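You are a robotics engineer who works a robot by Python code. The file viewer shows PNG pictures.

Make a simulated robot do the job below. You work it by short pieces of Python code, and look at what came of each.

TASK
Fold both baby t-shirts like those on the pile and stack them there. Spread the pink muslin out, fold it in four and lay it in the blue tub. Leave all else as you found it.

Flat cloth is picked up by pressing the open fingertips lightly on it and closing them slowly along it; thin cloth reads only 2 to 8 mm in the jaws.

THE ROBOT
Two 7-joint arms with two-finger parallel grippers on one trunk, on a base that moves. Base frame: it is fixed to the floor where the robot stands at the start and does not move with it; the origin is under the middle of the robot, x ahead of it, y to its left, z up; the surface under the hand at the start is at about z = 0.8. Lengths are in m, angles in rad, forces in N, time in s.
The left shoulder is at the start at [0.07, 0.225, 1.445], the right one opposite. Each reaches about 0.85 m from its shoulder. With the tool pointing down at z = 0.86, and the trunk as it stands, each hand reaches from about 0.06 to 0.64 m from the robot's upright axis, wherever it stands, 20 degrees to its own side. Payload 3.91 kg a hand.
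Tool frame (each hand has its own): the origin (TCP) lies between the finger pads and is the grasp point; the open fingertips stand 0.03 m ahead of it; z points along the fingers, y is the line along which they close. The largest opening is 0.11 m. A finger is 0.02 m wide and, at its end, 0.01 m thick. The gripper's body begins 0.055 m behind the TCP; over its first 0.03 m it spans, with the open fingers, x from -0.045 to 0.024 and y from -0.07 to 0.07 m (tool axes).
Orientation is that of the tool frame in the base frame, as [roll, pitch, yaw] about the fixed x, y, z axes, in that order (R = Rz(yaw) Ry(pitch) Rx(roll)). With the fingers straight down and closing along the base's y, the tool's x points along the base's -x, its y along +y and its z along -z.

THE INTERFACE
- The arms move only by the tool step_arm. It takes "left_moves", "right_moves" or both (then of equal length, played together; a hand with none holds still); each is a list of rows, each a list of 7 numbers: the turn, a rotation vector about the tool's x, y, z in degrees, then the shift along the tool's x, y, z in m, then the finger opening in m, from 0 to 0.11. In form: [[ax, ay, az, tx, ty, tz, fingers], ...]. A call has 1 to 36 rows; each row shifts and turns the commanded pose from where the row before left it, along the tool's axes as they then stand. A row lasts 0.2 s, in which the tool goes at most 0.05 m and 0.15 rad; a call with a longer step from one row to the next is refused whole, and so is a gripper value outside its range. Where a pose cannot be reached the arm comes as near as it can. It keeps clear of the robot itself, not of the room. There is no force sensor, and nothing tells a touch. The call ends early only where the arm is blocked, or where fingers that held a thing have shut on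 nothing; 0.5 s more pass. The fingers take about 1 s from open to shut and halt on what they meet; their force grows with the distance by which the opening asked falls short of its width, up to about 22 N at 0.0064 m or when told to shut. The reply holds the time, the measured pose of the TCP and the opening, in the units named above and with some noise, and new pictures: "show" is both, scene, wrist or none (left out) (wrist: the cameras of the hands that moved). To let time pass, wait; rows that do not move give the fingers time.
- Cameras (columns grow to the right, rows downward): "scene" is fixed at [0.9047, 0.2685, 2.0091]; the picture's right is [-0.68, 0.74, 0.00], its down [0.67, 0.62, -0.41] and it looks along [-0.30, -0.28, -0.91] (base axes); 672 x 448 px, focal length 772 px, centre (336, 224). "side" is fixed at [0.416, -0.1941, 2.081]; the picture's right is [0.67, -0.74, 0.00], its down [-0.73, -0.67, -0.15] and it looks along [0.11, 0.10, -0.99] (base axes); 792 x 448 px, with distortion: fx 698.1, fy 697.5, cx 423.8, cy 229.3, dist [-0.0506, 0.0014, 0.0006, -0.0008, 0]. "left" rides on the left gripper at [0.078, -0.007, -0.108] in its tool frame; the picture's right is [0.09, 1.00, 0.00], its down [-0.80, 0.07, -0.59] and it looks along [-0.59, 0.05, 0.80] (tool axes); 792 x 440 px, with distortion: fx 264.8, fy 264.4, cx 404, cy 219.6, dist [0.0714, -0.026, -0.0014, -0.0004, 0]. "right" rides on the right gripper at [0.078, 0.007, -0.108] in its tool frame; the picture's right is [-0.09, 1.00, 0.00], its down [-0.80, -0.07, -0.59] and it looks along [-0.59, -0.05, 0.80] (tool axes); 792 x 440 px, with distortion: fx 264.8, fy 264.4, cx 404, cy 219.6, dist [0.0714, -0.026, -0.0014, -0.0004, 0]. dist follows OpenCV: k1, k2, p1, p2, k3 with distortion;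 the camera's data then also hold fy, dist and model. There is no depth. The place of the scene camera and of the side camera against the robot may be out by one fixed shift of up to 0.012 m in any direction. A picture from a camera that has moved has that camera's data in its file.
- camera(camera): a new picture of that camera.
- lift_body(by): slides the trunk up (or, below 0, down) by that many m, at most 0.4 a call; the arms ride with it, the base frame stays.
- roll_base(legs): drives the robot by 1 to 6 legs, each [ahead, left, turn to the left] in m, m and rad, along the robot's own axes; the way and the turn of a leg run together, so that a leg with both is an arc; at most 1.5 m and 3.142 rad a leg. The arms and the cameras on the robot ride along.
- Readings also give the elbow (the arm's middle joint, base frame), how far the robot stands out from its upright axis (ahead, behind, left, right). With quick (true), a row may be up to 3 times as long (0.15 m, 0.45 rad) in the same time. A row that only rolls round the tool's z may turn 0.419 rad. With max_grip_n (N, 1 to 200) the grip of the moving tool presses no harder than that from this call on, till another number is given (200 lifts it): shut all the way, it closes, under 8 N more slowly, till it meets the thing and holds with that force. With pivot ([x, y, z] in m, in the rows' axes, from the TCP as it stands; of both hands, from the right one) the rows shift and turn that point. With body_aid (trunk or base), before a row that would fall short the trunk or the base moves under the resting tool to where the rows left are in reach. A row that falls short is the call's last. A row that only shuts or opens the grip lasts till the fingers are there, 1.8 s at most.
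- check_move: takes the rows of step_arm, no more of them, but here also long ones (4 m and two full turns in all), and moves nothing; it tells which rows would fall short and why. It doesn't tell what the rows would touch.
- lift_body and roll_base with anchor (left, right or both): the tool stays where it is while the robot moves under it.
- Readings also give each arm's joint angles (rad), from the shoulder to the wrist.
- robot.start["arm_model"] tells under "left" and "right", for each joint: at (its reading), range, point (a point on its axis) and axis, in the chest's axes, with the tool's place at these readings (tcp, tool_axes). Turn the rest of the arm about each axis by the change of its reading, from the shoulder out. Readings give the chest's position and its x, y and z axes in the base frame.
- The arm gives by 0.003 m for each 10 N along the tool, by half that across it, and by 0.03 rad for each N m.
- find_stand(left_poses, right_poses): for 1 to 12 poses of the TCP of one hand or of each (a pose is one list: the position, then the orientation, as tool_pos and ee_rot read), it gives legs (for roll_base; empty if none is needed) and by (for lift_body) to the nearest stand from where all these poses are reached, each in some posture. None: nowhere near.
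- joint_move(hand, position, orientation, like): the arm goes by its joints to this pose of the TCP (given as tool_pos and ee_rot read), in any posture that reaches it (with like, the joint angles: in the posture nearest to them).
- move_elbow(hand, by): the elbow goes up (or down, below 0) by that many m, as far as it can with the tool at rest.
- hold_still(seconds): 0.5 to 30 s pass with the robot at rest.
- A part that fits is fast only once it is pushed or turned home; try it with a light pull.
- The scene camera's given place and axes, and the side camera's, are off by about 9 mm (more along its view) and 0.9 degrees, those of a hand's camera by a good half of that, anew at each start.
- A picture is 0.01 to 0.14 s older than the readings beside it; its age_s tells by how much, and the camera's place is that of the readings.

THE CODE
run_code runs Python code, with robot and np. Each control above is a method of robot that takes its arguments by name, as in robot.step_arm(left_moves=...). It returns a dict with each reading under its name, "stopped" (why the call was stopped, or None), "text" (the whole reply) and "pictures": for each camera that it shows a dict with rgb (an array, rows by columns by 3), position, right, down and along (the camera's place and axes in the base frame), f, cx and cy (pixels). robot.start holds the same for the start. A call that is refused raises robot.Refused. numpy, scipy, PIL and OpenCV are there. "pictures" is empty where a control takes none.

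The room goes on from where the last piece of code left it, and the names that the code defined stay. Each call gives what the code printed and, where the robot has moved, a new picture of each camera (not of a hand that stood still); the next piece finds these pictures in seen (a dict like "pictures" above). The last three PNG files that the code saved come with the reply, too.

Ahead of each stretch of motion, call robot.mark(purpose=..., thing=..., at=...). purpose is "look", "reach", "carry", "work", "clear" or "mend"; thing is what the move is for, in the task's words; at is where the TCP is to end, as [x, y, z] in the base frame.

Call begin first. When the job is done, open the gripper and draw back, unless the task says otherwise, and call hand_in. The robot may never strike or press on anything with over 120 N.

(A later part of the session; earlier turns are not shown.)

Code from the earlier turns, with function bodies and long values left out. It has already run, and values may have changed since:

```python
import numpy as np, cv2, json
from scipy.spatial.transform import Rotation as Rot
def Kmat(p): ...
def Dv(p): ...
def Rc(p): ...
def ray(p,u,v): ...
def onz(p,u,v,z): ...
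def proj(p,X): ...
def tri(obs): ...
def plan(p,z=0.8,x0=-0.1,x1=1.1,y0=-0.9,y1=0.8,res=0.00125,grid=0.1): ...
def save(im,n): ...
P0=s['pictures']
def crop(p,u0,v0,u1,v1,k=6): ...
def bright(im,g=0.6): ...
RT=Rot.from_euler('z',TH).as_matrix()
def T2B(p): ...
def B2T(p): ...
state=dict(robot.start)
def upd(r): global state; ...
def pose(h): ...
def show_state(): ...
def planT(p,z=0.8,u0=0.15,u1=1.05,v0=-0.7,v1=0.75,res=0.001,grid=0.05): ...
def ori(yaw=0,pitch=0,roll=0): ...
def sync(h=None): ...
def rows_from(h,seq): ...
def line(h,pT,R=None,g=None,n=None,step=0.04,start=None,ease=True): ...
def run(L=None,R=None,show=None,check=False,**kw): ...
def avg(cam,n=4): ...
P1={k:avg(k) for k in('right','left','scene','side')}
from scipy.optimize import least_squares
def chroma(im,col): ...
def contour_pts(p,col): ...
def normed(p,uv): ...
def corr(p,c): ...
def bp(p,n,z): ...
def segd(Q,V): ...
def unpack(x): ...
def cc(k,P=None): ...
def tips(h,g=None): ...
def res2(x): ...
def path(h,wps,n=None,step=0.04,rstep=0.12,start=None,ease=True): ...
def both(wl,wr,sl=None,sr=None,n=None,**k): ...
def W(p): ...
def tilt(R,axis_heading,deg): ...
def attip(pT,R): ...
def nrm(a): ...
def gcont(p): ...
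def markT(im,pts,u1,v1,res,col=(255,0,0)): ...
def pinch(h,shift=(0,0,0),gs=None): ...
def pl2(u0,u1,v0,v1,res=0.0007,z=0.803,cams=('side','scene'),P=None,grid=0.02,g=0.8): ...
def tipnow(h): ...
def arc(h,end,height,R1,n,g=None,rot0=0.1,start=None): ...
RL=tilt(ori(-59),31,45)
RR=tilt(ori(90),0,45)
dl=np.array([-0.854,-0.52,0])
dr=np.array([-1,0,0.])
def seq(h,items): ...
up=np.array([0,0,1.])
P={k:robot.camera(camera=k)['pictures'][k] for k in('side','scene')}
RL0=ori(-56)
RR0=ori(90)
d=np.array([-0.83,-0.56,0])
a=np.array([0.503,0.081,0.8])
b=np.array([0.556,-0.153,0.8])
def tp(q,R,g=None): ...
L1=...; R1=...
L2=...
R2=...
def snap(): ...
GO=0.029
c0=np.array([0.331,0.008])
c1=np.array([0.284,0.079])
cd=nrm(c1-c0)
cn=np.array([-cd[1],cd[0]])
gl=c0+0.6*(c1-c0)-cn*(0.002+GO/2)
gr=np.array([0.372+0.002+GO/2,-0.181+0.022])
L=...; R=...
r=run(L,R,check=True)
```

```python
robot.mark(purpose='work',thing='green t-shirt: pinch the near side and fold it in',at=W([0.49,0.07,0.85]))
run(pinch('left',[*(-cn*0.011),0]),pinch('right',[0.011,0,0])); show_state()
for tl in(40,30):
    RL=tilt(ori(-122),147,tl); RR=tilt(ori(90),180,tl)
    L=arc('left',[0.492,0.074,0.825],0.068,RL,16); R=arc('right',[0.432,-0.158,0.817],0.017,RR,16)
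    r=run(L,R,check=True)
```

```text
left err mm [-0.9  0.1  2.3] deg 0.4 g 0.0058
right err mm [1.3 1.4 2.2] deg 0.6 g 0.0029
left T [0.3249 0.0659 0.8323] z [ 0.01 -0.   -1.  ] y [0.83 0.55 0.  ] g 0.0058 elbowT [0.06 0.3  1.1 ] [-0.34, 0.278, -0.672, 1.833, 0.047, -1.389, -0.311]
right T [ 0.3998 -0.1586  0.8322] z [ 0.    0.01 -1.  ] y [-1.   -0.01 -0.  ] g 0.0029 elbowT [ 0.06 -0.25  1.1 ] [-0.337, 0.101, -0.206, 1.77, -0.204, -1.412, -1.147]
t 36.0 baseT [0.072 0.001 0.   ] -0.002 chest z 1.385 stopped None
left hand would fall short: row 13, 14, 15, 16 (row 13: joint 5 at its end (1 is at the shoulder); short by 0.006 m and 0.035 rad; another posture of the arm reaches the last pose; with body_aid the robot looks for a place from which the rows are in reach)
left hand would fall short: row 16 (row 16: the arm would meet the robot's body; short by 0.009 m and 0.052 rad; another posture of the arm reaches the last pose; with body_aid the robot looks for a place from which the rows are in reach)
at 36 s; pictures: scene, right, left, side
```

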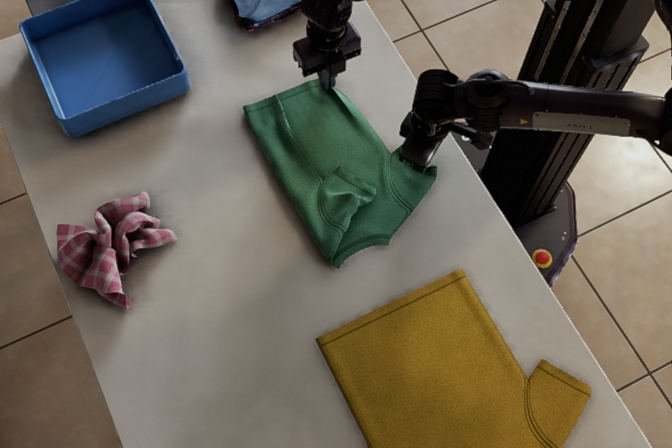

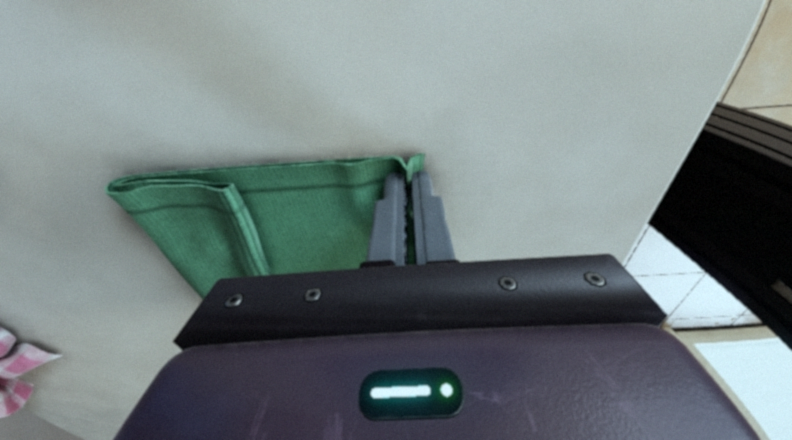

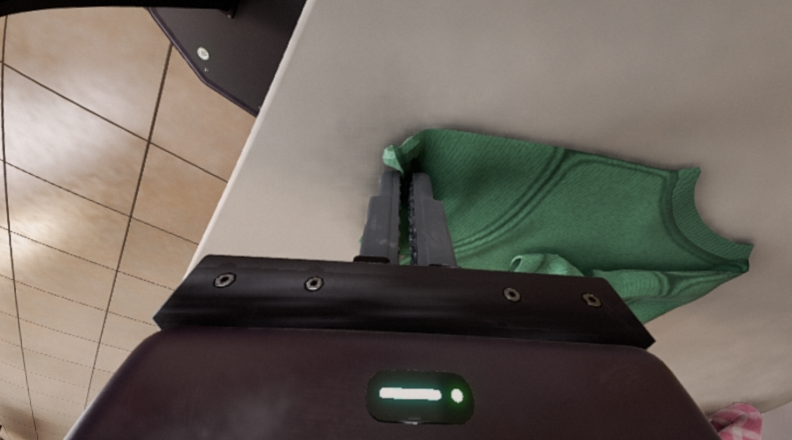

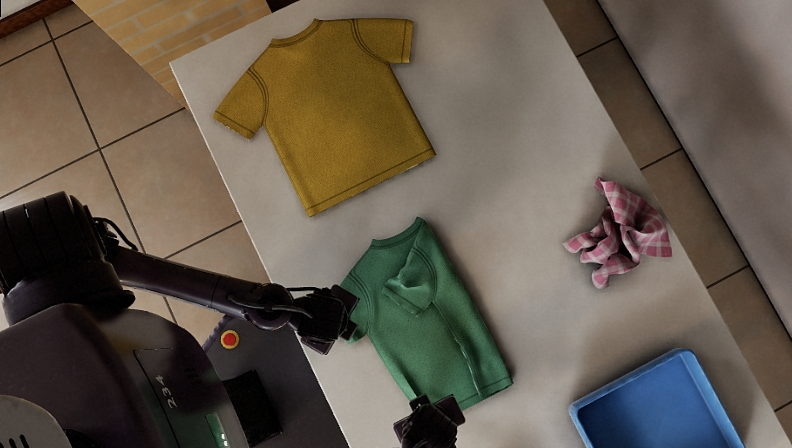

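```python
RR=tilt(ori(90),180,38)
for hd,tl in((170,32),(180,32),(180,25),(180,15)):
    RL=tilt(ori(-120),hd,tl)
    L=arc('left',[0.490,0.072,0.826],0.066,RL,15); R=arc('right',[0.430,-0.159,0.817],0.017,RR,15)
    r=run(L,R,check=True)
    if 'short' not in r['text']:
        print(hd,tl); run(L,R); show_state(); break
save(pl2(0.25,0.65,-0.24,0.24,0.0006,grid=0.05,P=snap()),'b.png')
```

```text
left hand would fall short: row 15 (row 15: joint 3 at its end (1 is at the shoulder); short by 0.007 m and 0.035 rad; another posture of the arm reaches the last pose; with body_aid the robot looks for a place from which the rows are in reach)
every row is in reach
180 32
left err mm [-0.8  0.7 -0.5] deg 0.3 g 0.0036
right err mm [ 0.8  0.2 -0.4] deg 0.3 g 0.0029
left T [0.5051 0.0727 0.8509] z [-0.53 -0.   -0.85] y [ 0.74 -0.5  -0.46] g 0.0036 elbowT [0.4  0.15 1.26] [1.169, -0.197, -2.494, 0.489, -1.155, 0.901, 0.293]
right T [ 0.4493 -0.1588  0.8402] z [-0.61  0.   -0.79] y [-0.79  0.    0.61] g 0.0029 elbowT [ 0.22 -0.19  1.1 ] [0.201, -0.113, 0.003, 1.122, -0.197, -1.988, -1.307]
t 42.6 baseT [0.072 0.001 0.   ] -0.002 chest z 1.3852 stopped None
at 43 s; pictures: scene, right, left, side, b.png
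```

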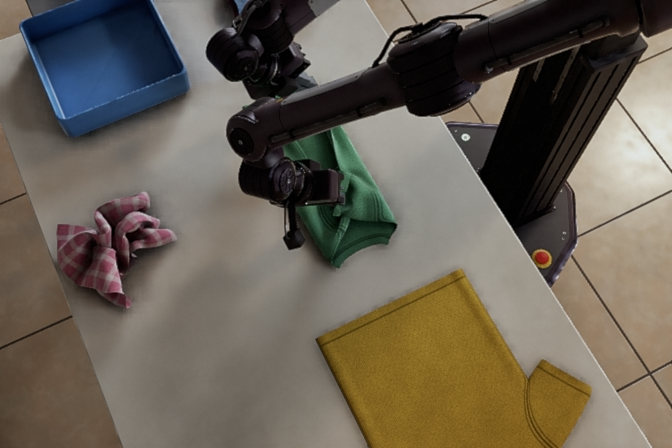

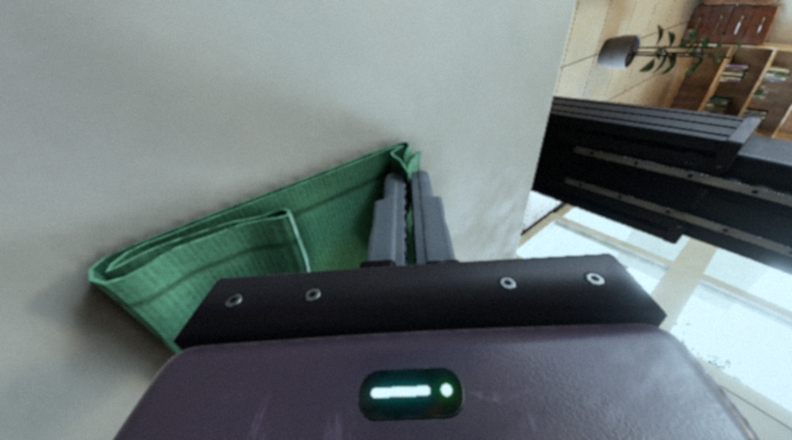

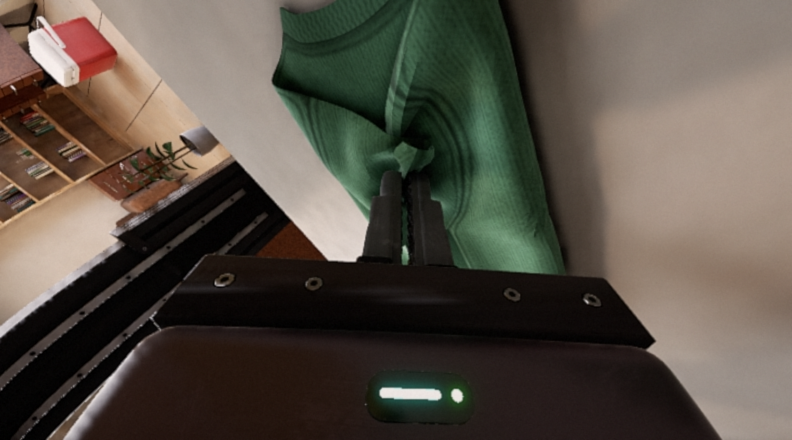

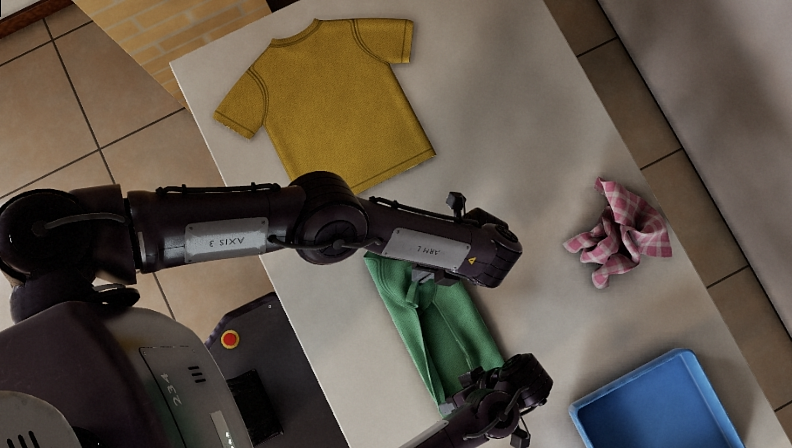

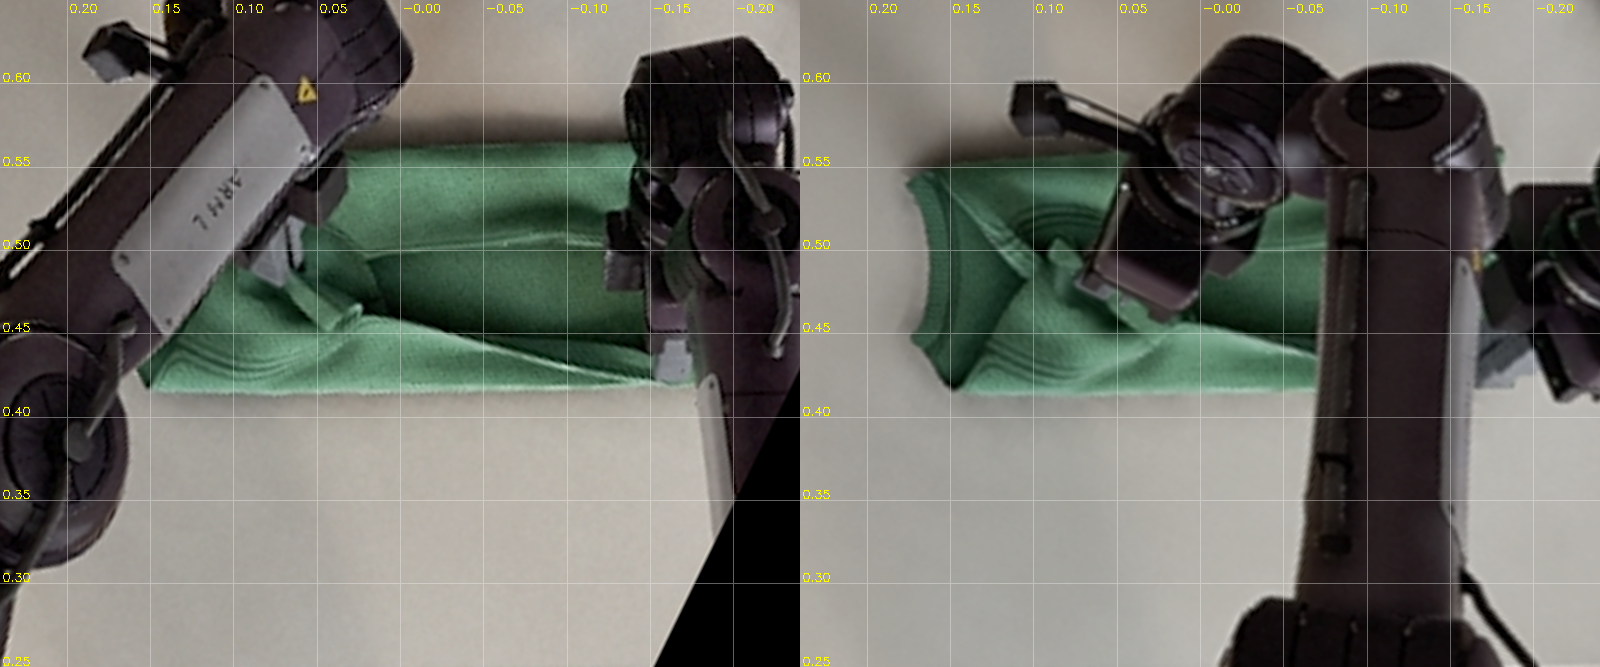

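```python
robot.mark(purpose='clear',thing='green t-shirt: let go of the near side',at=W([0.49,0.07,0.885]))
dl=np.array([0.85,-0.5,0]); dr=np.array([1,0,0.])
a=np.array([0.492,0.072,0.825]); b=np.array([0.437,-0.159,0.816])
def TL(t): return tilt(ori(-120),180,t)
def TR(t): return tilt(ori(90),180,t)
L=seq('left',[(a,RL,0),(a,RL,0.02),(a+up*0.002,RL,0.02),(a+up*0.004,RL,0.02),(a+dl*0.006+up*0.007,TL(29),0.02),(a+dl*0.014+up*0.014,TL(24),0.02),(a+dl*0.02+up*0.024,TL(18),0.02),(a+dl*0.018+up*0.033,TL(12),0.02),(a+dl*0.008+up*0.038,TL(6),0.02),(a-dl*0.005+up*0.038,TL(0),0.02)])
R=seq('right',[(b-dr*0.003,RR,0),(b,RR,0.02),(b+up*0.002,RR,0.02),(b+up*0.004,RR,0.02),(b+dr*0.007+up*0.006,TR(35),0.02),(b+dr*0.017+up*0.011,TR(29),0.02),(b+dr*0.025+up*0.021,TR(22),0.02),(b+dr*0.022+up*0.033,TR(15),0.02),(b+dr*0.01+up*0.04,TR(7),0.02),(b-dr*0.008+up*0.04,TR(0),0.02)])
r=run(L,R,check=True)
if 'short' not in r['text']:
    run(L,R); show_state()
save(pl2(0.35,0.65,-0.24,0.24,0.0006,grid=0.05,P=snap()),'b.png')
```

```text
every row is in reach
left err mm [-1.9  1.1 -0.5] deg 0.2 g 0.0197
right err mm [ 0.   0.4 -0.2] deg 0.2 g 0.0199
left T [0.4858 0.0756 0.8925] z [ 0. -0. -1.] y [ 0.87 -0.5   0.  ] g 0.0197 elbowT [0.42 0.31 1.31] [1.351, 0.346, -2.063, 1.555, -0.995, -0.202, 0.679]
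right T [ 0.429  -0.1586  0.8858] z [ 0.  0. -1.] y [-1. -0. -0.] g 0.0199 elbowT [ 0.08 -0.23  1.09] [-0.284, 0.042, -0.155, 1.874, -0.251, -1.583, -1.161]
t 45.8 baseT [0.072 0.001 0.   ] -0.002 chest z 1.3841 stopped None
at 46 s; pictures: scene, right, left, side, b.png
```

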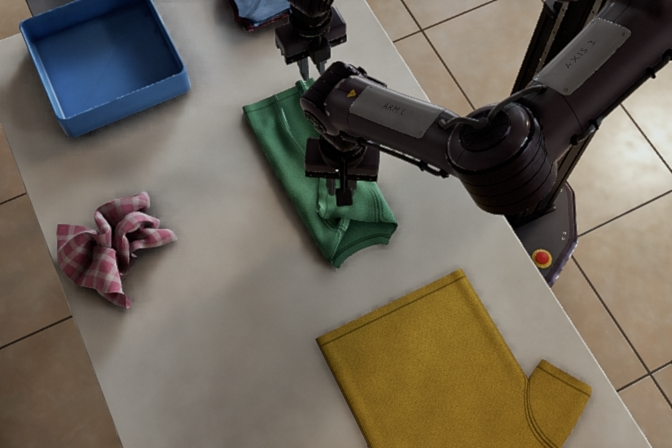

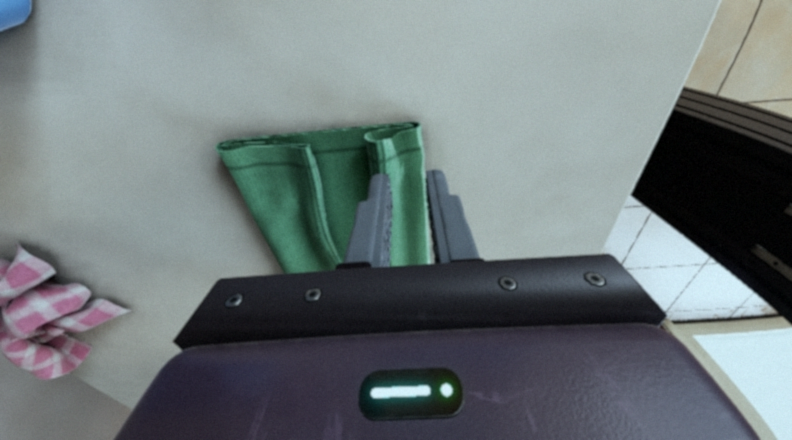

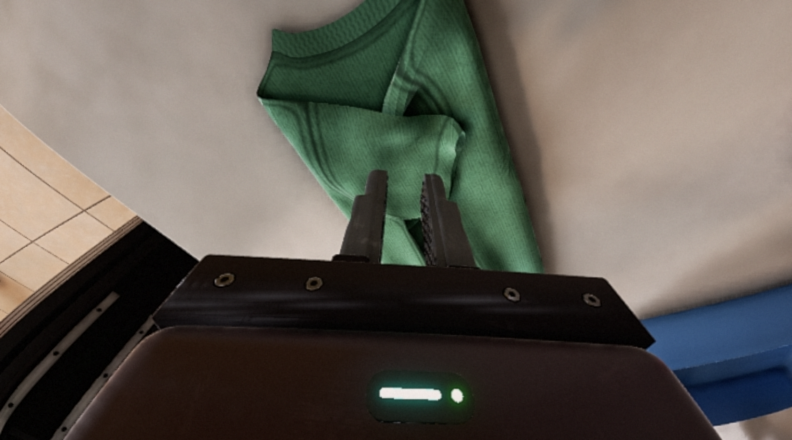

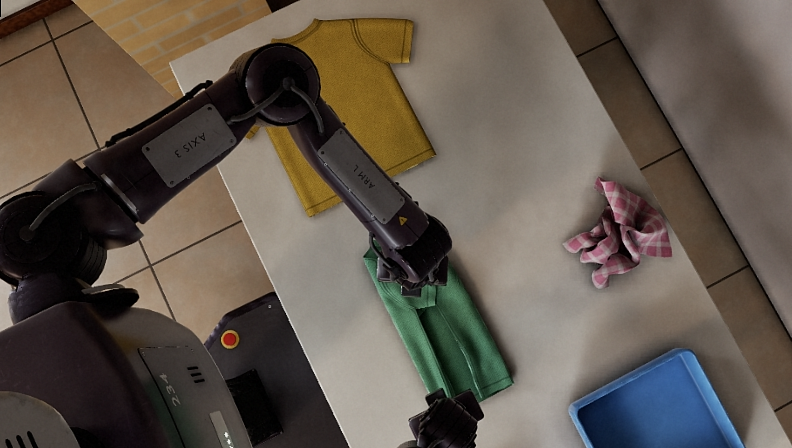

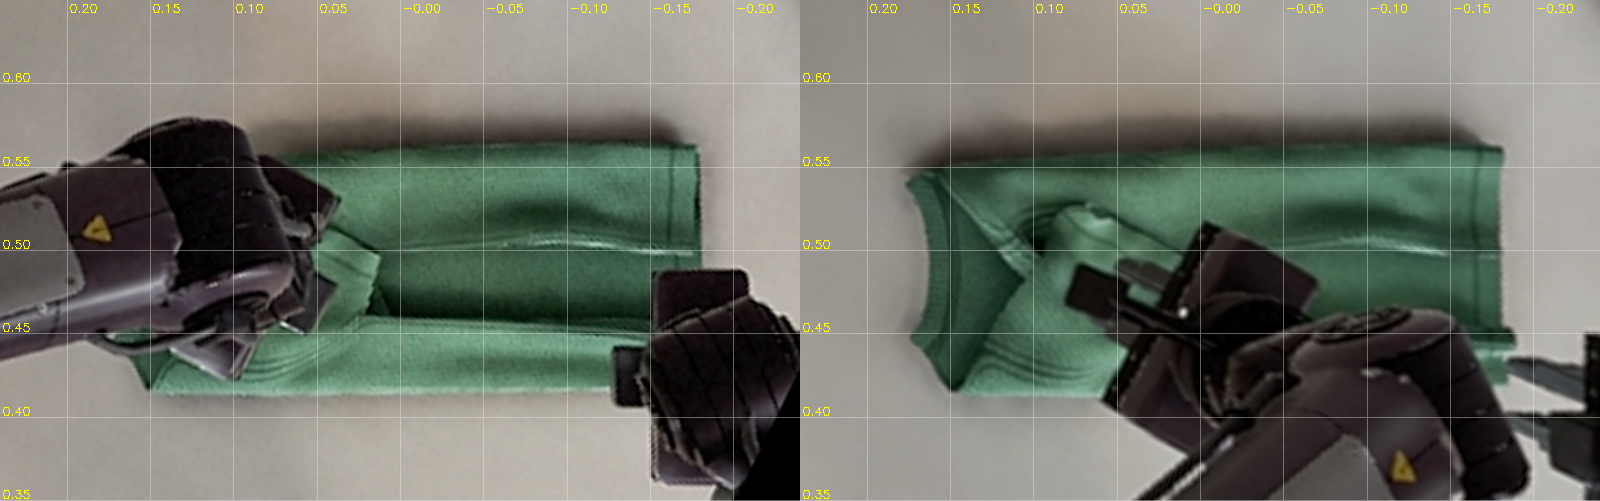

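```python
robot.mark(purpose='work',thing='green t-shirt: stroke the hem edge flat',at=W([0.485,-0.155,0.85]))
b=np.array([0.428,-0.159,0.8])
R1=path('right',[tp(b+up*0.016,RR0,0)],n=3)
R2=seq('right',[(b+dr*s_+up*h_,RR0,0) for s_,h_ in((0.007,0.013),(0.018,0.012),(0.03,0.011),(0.043,0.011),(0.055,0.016),(0.063,0.03))])
L=path('left',[([0.47,0.2,0.95],ori(-100),0.03),([0.44,0.40,0.98],ori(-80),0.03)],n=11)
R=R1+R2+seq('right',[([0.493,-0.15,0.85],ori(85),0.005),([0.494,-0.13,0.868],ori(78),0.01)])
r=run(L,R,check=True)
if 'short' not in r['text']:
    run(L,R); show_state()
save(pl2(0.35,0.65,-0.24,0.24,0.0006,grid=0.02,P=snap()),'b.png')
```

```text
every row is in reach
left err mm [-1.1  1.  -0.9] deg 0.2 g 0.0286
right err mm [1.5 0.4 0.5] deg 0.2 g 0.0101
left T [0.4389 0.401  0.9791] z [ 0. -0. -1.] y [0.98 0.18 0.  ] g 0.0286 elbowT [0.21 0.52 1.37] [1.545, 1.4, -2.03, 1.874, -1.103, -0.145, 0.618]
right T [ 0.4955 -0.1296  0.8985] z [-0. -0. -1.] y [-0.98  0.21 -0.  ] g 0.0101 elbowT [ 0.14 -0.22  1.08] [-0.051, 0.002, -0.223, 1.691, -0.154, -1.641, -0.99]
t 49.4 baseT [0.072 0.001 0.   ] -0.002 chest z 1.3848 stopped None
at 49 s; pictures: scene, right, left, side, b.png
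```

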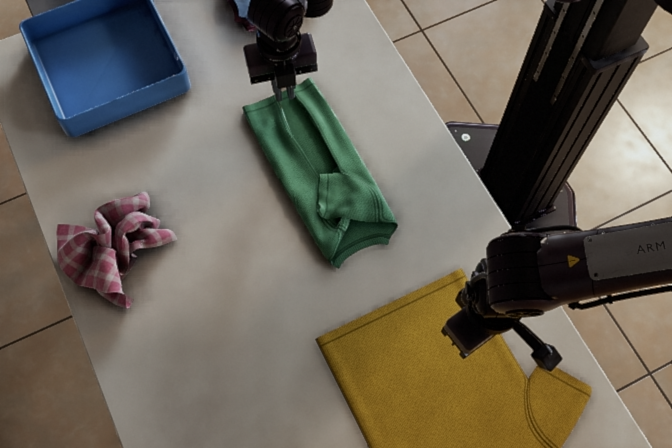

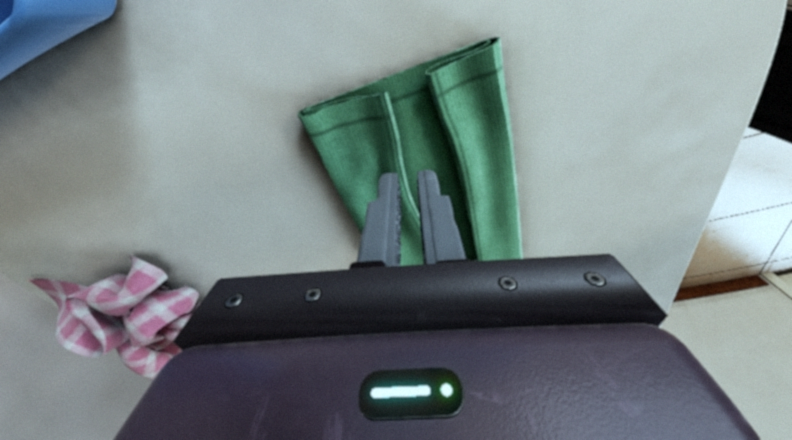

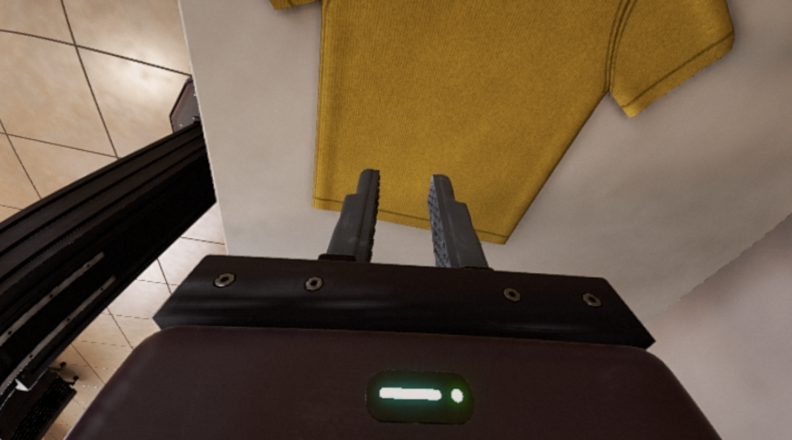

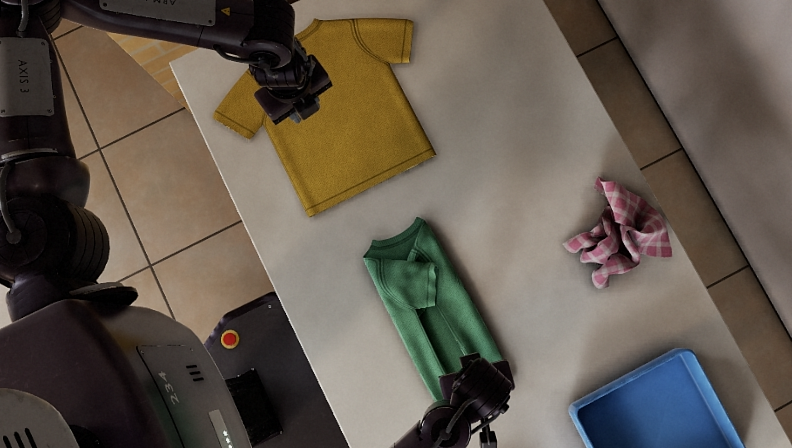

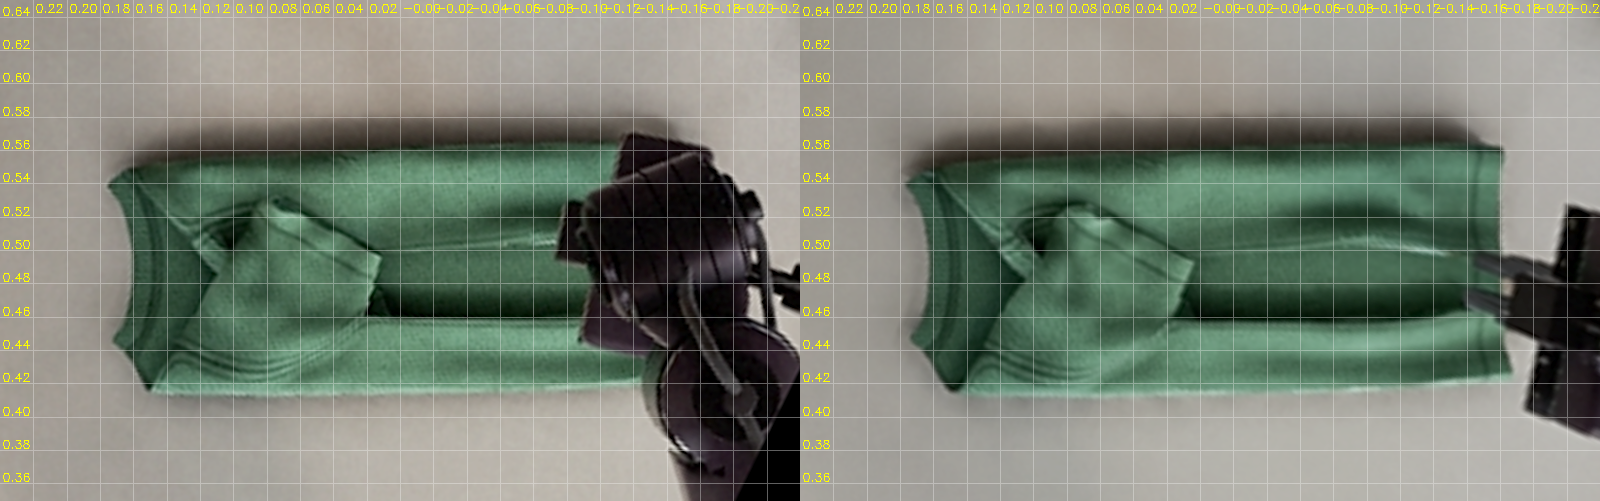

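```python
GO=0.03
g=np.array([0.487,0.160-0.003-GO/2])
robot.mark(purpose='reach',thing='green t-shirt, back of the collar',at=W([*g,0.83]))
R=path('right',[([0.49,0.04,0.905],ori(28),0.024),([g[0]-0.001,g[1]-0.004,0.868],ori(1),GO),([g[0]-0.001,g[1],0.829],ori(1),GO)])
r=run(R=R,check=True)
if 'short' not in r['text']:
    run(R=R); show_state()
```

```text
right hand would fall short: row 10, 11, 12, 13 (row 10: the arm would meet the robot's body; short by 0.027 m and 0.105 rad; the last pose is in reach with the trunk moved by -0.1 m; with body_aid the robot looks for a place from which the rows are in reach)
at 49 s; pictures: scene, side
```

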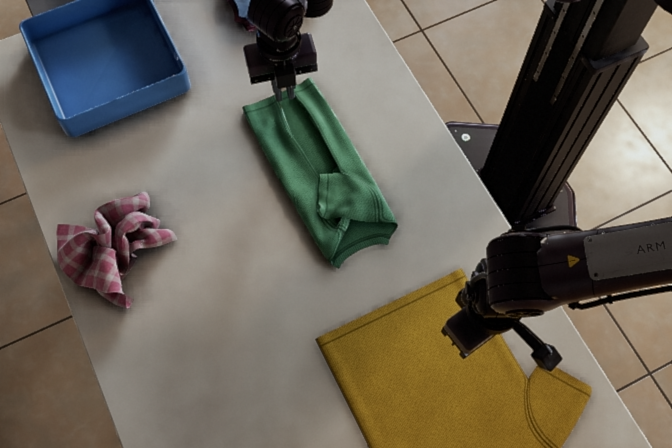

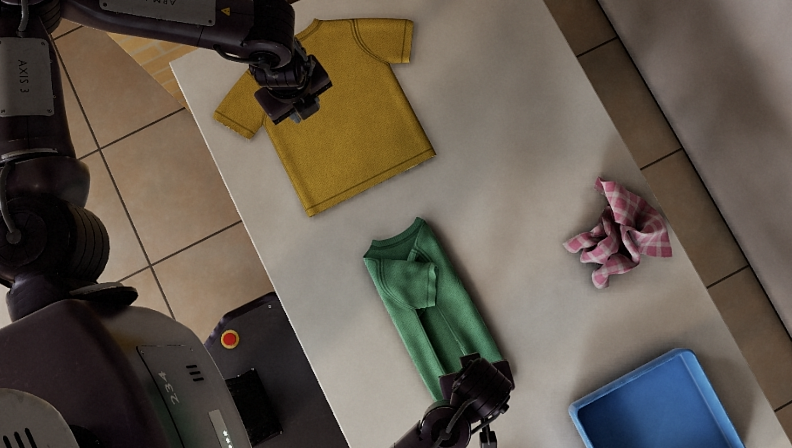

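```python
def PB(pT,R): return W(pT)+[float(a) for a in R.as_euler('xyz')]
print(robot.find_stand(right_poses=[PB([0.487,0.142,0.829],ori(0)),PB([0.49,0,0.96],ori(0)),PB([0.495,-0.17,0.85],tilt(ori(0),90,35)),PB([0.49,0,0.83],tilt(ori(0),-90,15)),PB([0.31,-0.395,0.87],tilt(ori(90),0,30)),PB([0.42,-0.395,1.02],ori(90))])['text'])
AM=robot.start['arm_model']
def fk(h,q):
    m=AM[h]; T=np.eye(4); pts=[]
    for i in range(7):
        a=np.array(m['axis'][i]);a/=np.linalg.norm(a);p=np.array(m['point'][i]); pts.append((T@np.r_[p,1])[:3])
        Rm=Rot.from_rotvec(a*(q[i]-m['at'][i])).as_matrix(); M=np.eye(4);M[:3,:3]=Rm;M[:3,3]=p-Rm@p; T=T@M
    return (T@np.r_[m['tcp'],1])[:3],T[:3,:3]@np.array(m['tool_axes']).T,np.array(pts)
def ik(h,pT,R,base=(0.072,0,0),cz=1.385,q0=None):
    Rb=Rot.from_euler('z',base[2],degrees=True).as_matrix()
    p=Rb.T@(np.array(pT)-[base[0],base[1],cz])-[0.005,0,0]; Rm=Rb.T@RT.T@R.as_matrix()
    rg=np.array(AM[h]['range']); q0=np.array(q0 if q0 is not None else [0.2,0.15,-0.3 if h=='left' else 0,1.4,0,-1.5,0.])
    def f(q):
        a,b,_=fk(h,q); return np.r_[(a-p)*100,Rot.from_matrix(b.T@Rm).as_rotvec()*20,(q-q0)[:6]*0.05]
    o=least_squares(f,np.clip(q0,rg[:,0]+.03,rg[:,1]-.03),bounds=(rg[:,0]+.02,rg[:,1]-.02))
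    return o.x.round(2),round(np.linalg.norm(o.fun[:3])/100,4),round(np.linalg.norm(o.fun[3:6])/20,3)
for pT,R_ in(([0.487,0.142,0.829],ori(0)),([0.495,-0.17,0.85],tilt(ori(0),90,35)),([0.49,0,0.83],tilt(ori(0),-90,15)),([0.31,-0.395,0.87],tilt(ori(90),0,30)),([0.45,-0.395,1.02],ori(90))):
    print(ik('right',pT,R_,(0.072,0.11,0)))
```

```text
legs: [[0.075, 0.075, 0.0]]
by: 0.0
(array([ 0.16, -0.11, -0.63,  1.22, -0.05, -1.41,  0.68]), np.float64(0.0), np.float64(0.0))
(array([ 0.29, -0.27,  0.84,  1.33,  0.28, -1.76, -0.99]), np.float64(0.0), np.float64(0.0))
(array([ 0.14,  0.16, -0.64,  1.39, -0.1 , -1.56,  0.71]), np.float64(0.0), np.float64(0.0))
(array([-0.63,  0.19,  0.9 ,  1.66, -1.02, -0.46, -1.28]), np.float64(0.0), np.float64(0.0))
(array([ 0.09,  0.18,  0.65,  1.76,  0.21, -1.96, -2.44]), np.float64(0.0), np.float64(0.0))
at 49 s; pictures: scene, side
```

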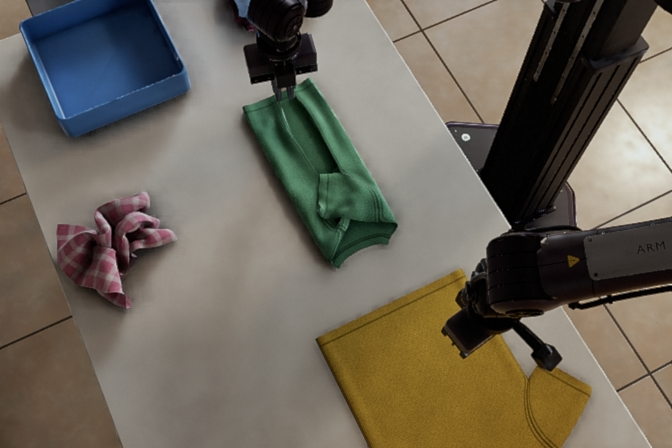

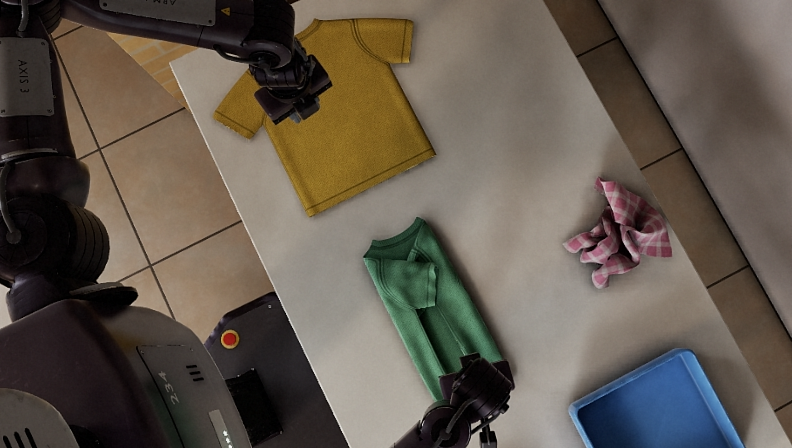

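```python
def az(p,px):
    o,d=ray(p,*px); return B2T(o)[:2],nrm(B2T(d)[:2])
A_=[az(cc('side',P0),q) for q in((74,2),(130,55),(185,106))]; B_=[az(cc('left',P0),q) for q in((738,84),(765,90),(790,96))]
print(A_,B_)
for (o1,d1),(o2,d2) in zip(A_,B_):
    t=np.linalg.solve(np.c_[d1,-d2],o2-o1); print(o1+d1*t[0])
save(bright(crop(P0['side'],40,0,340,140,4),0.8),'a.png'); save(bright(crop(P0['left'],590,40,792,440,2),0.8),'b.png');save(bright(crop(P1['left'],600,200,792,440,3),0.8),'c.png')
```

```text
[(array([ 0.45530287, -0.03281243]), array([-0.35286033,  0.93567601])), (array([ 0.45530287, -0.03281243]), array([-0.35171514,  0.93610708])), (array([ 0.45530287, -0.03281243]), array([-0.34817027,  0.93743131]))] [(array([0.3272061 , 0.16372161]), array([-0.29160508,  0.9565388 ])), (array([0.3272061 , 0.16372161]), array([-0.29303583,  0.95610146])), (array([0.3272061 , 0.16372161]), array([-0.29499685,  0.95549822]))]
[0.09948287 0.91071171]
[0.08701562 0.94740214]
[0.05576297 1.04292908]
at 49 s; pictures: a.png, b.png, c.png
```

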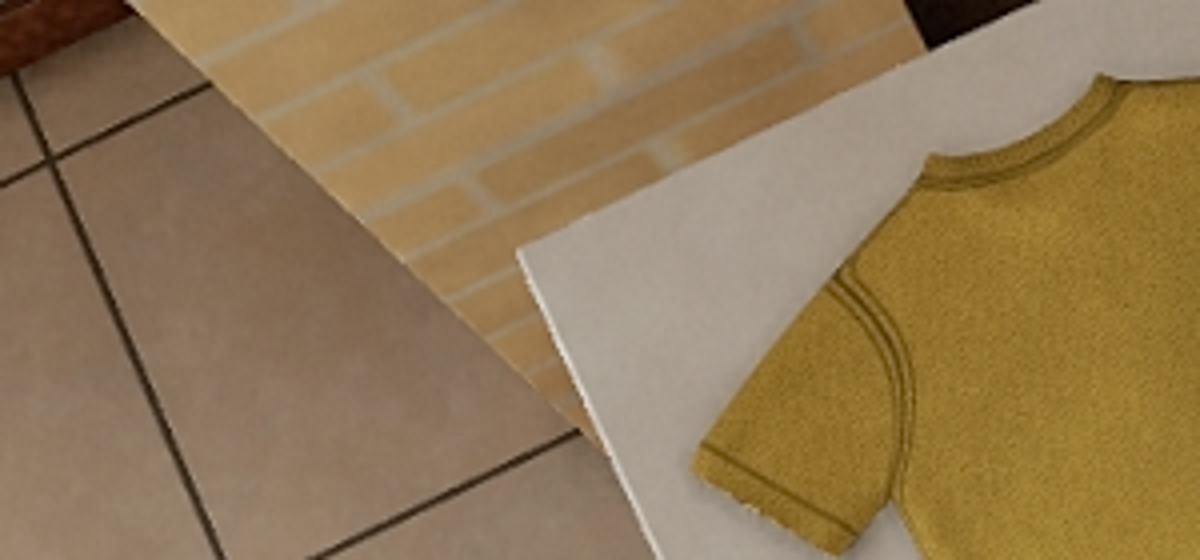

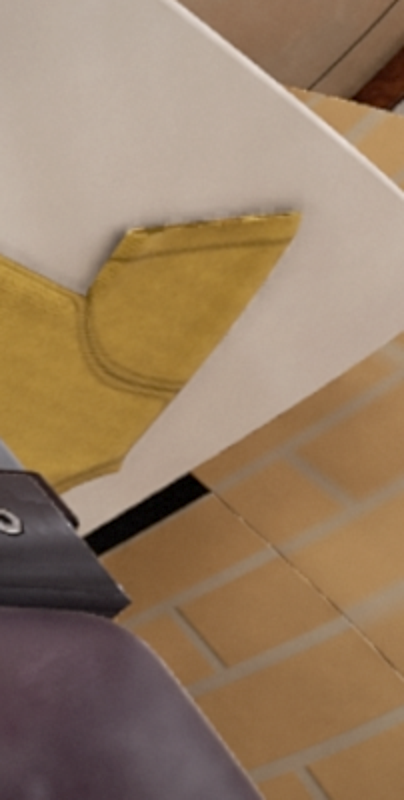

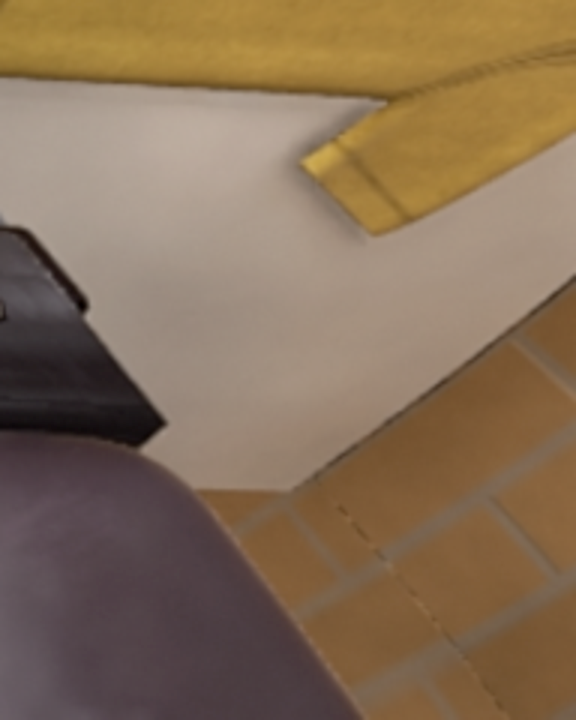

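```python
A_=[az(cc('side',P0),q) for q in((266.5,1),(271.5,11.5))]; B_=[az(cc('left',P0),q) for q in((695,285.5),(790,382))]
for (o1,d1),(o2,d2) in zip(A_,B_):
    t=np.linalg.solve(np.c_[d1,-d2],o2-o1); print(o1+d1*t[0],d1,d2)
def wall(p,v,u0=-0.1,u1=1.3,z0=0.0,z1=1.2,res=0.003):
    U,Z=np.meshgrid(np.arange(u0,u1,res),np.arange(z1,z0,-res))
    X=np.c_[U.ravel(),np.full(U.size,v),Z.ravel()]@RT.T
    uv=proj(p,X).astype(np.float32); return cv2.remap(p['rgb'],uv[:,0].reshape(U.shape),uv[:,1].reshape(U.shape),cv2.INTER_CUBIC)
save(np.vstack([np.hstack([wall(cc('side',P0),v),wall(cc('left',P0),v),wall(cc('left',P1),v)]) for v in(0.8,0.9)]),'a.png')
```

```text
[0.46487003 0.92205573] [0.01001885 0.99994981] [0.1786154  0.98391897]
[0.46481894 0.90463139] [0.01015056 0.99994848] [0.18261183 0.98318509]
at 49 s; pictures: a.png
```

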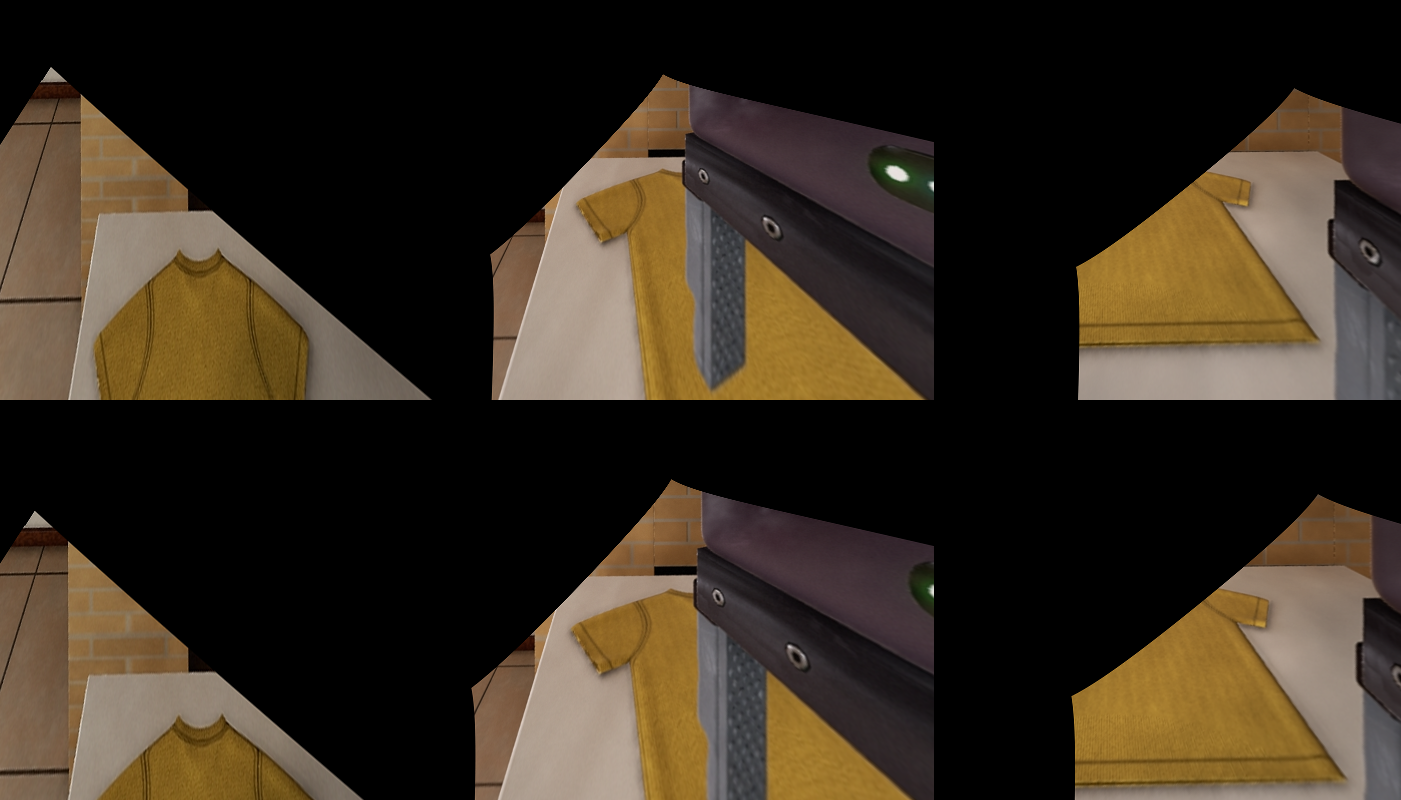

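```python
robot.mark(purpose='reach',thing='green t-shirt, back of the collar',at=W([*g,0.83]))
r=upd(robot.roll_base(legs=[[0,0.11,0]])); sync(); show_state()
R=path('right',[([0.49,0.08,0.895],ori(25),0.026),([g[0],g[1]-0.003,0.862],ori(1),GO),([g[0],g[1],0.829],ori(1),GO)])
r=run(R=R,check=True)
if 'short' not in r['text']:
    run(R=R); show_state()
```

```text
left T [0.4397 0.5082 0.9786] z [ 0. -0. -1.] y [0.98 0.17 0.  ] g 0.0286 elbowT [0.21 0.62 1.37] [1.545, 1.398, -2.03, 1.873, -1.103, -0.143, 0.618]
right T [ 0.4954 -0.023   0.8985] z [-0. -0. -1.] y [-0.98  0.21 -0.  ] g 0.0101 elbowT [ 0.14 -0.11  1.08] [-0.052, 0.002, -0.222, 1.691, -0.154, -1.639, -0.99]
t 51.3 baseT [0.071 0.107 0.   ] 0.004 chest z 1.3848 stopped None
every row is in reach
right err mm [-0.2 -0.2  3.9] deg 0.2 g 0.029
left T [0.4393 0.5072 0.9794] z [ 0. -0. -1.] y [0.98 0.17 0.  ] g 0.0286 elbowT [0.21 0.62 1.37] [1.545, 1.398, -2.028, 1.874, -1.105, -0.145, 0.62]
right T [0.4868 0.1418 0.8329] z [ 0.  0. -1.] y [-0.02  1.    0.  ] g 0.029 elbowT [ 0.2  -0.07  1.09] [0.141, -0.136, -0.639, 1.236, 0.15, -1.422, 0.483]
t 55.0 baseT [0.071 0.107 0.   ] 0.004 chest z 1.3845 stopped None
at 55 s; pictures: scene, right, left, side
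```

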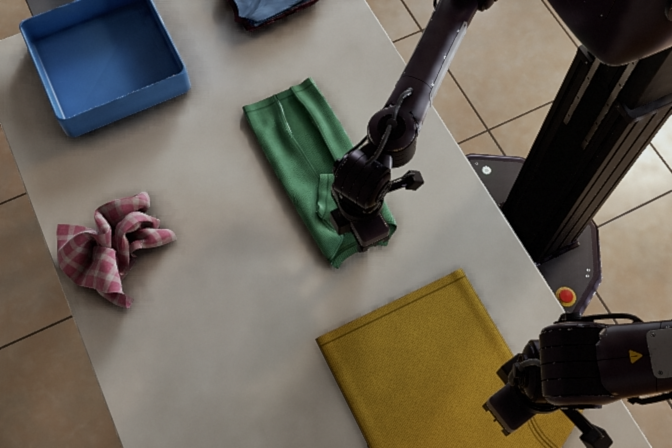

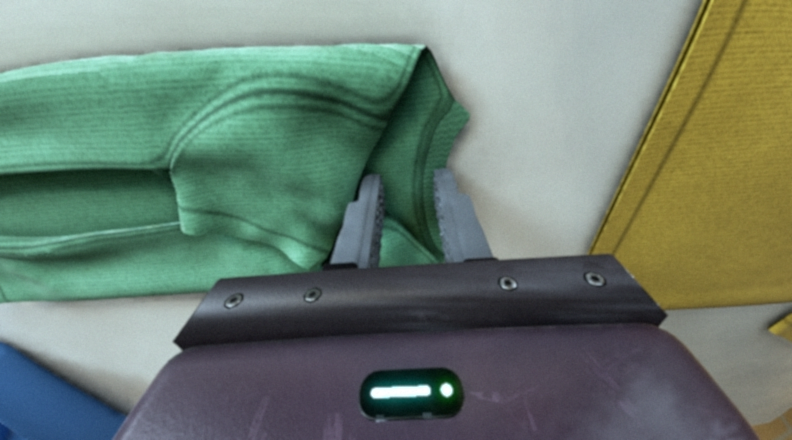

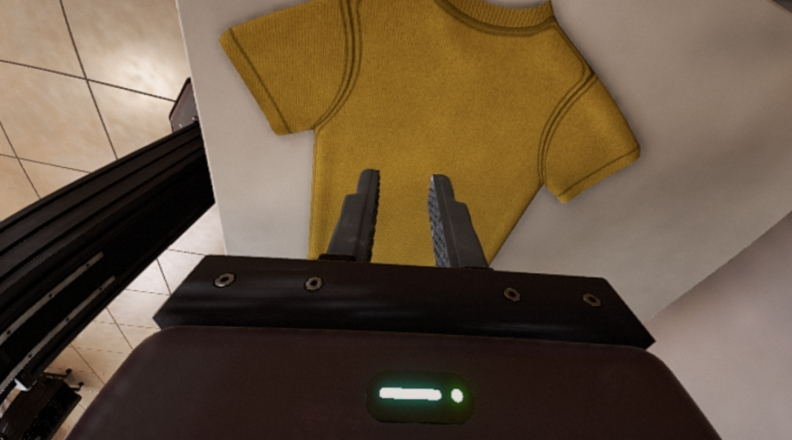

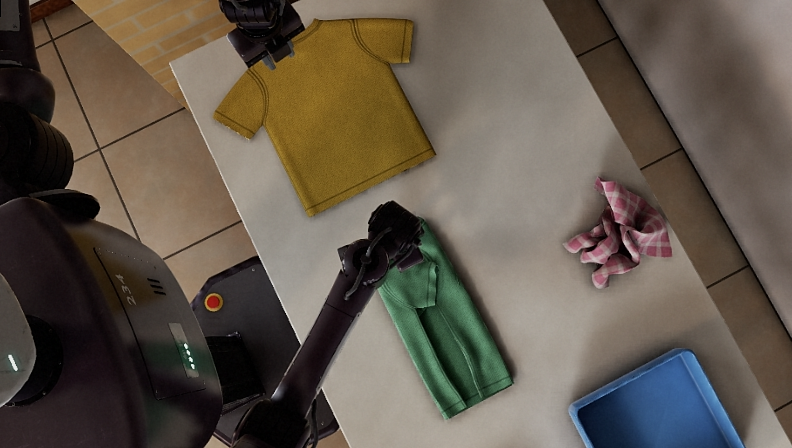

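```python
robot.mark(purpose='work',thing='green t-shirt: fold the top half onto the hem',at=W([0.495,-0.17,0.85]))
run(R=pinch('right',[0,-0.012,0.0005])); 
print(tipnow('right'))
RE=tilt(ori(3),93,35)
ARC=arc('right',[0.496,-0.156,0.826],0.122,RE,22)
r=run(R=ARC,check=True)
if 'short' not in r['text'] and state['right_grip_width']>0.001:
    run(R=ARC[:11]); show_state()
```

```text
right err mm [0.8 1.4 3.4] deg 0.3 g 0.0026
[0.487  0.13   0.7995]
every row is in reach
right err mm [-0.2 -0.3  0.4] deg 0.1 g 0.0026
left T [0.4404 0.5078 0.9788] z [ 0. -0. -1.] y [0.98 0.17 0.  ] g 0.0286 elbowT [0.21 0.62 1.37] [1.545, 1.401, -2.03, 1.873, -1.101, -0.143, 0.614]
right T [ 0.4916 -0.0214  0.9641] z [-0.01  0.27 -0.96] y [-0.03  0.96  0.27] g 0.0026 elbowT [ 0.32 -0.32  1.26] [0.972, 0.808, -1.354, 1.768, -1.206, -0.25, 2.342]
t 62.2 baseT [0.071 0.107 0.   ] 0.004 chest z 1.3846 stopped None
at 63 s; pictures: scene, right, side
```

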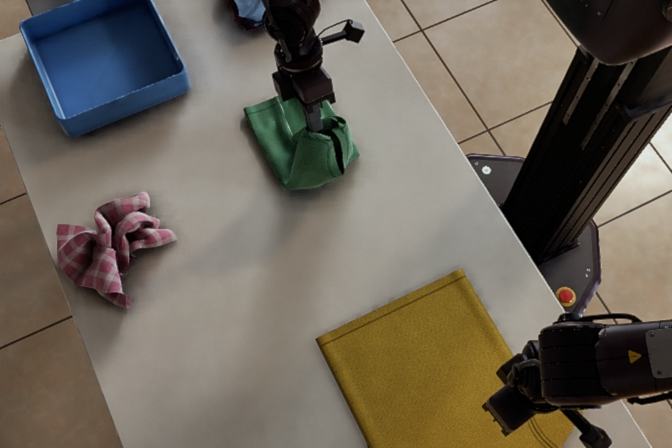

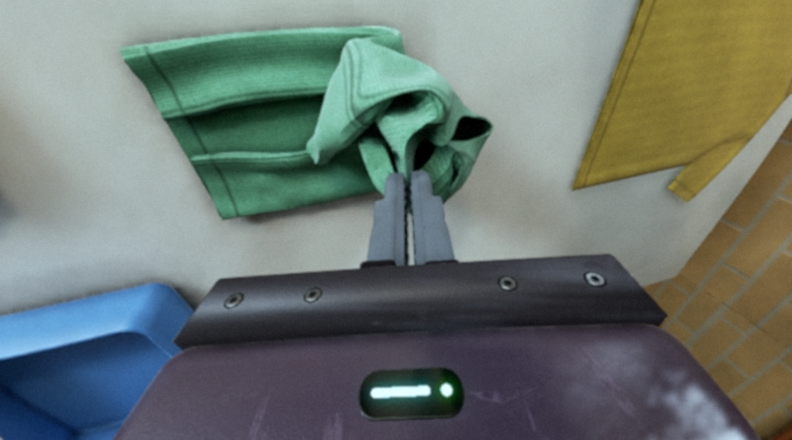

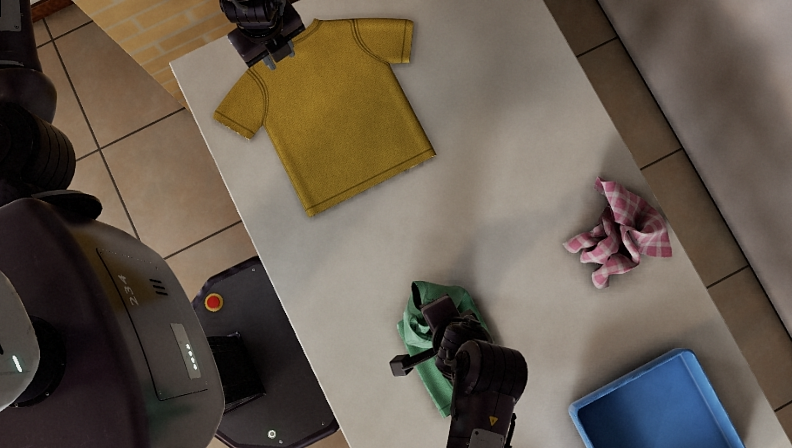

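```python
save(crop(seen['right'],110,10,520,240,3),'a.png'); save(np.hstack([bright(crop(seen['scene'],230,70,380,210,5),0.7),bright(crop(seen['side'],380,270,520,410,5),0.7)]),'b.png')
```

```text
at 63 s; pictures: a.png, b.png
```

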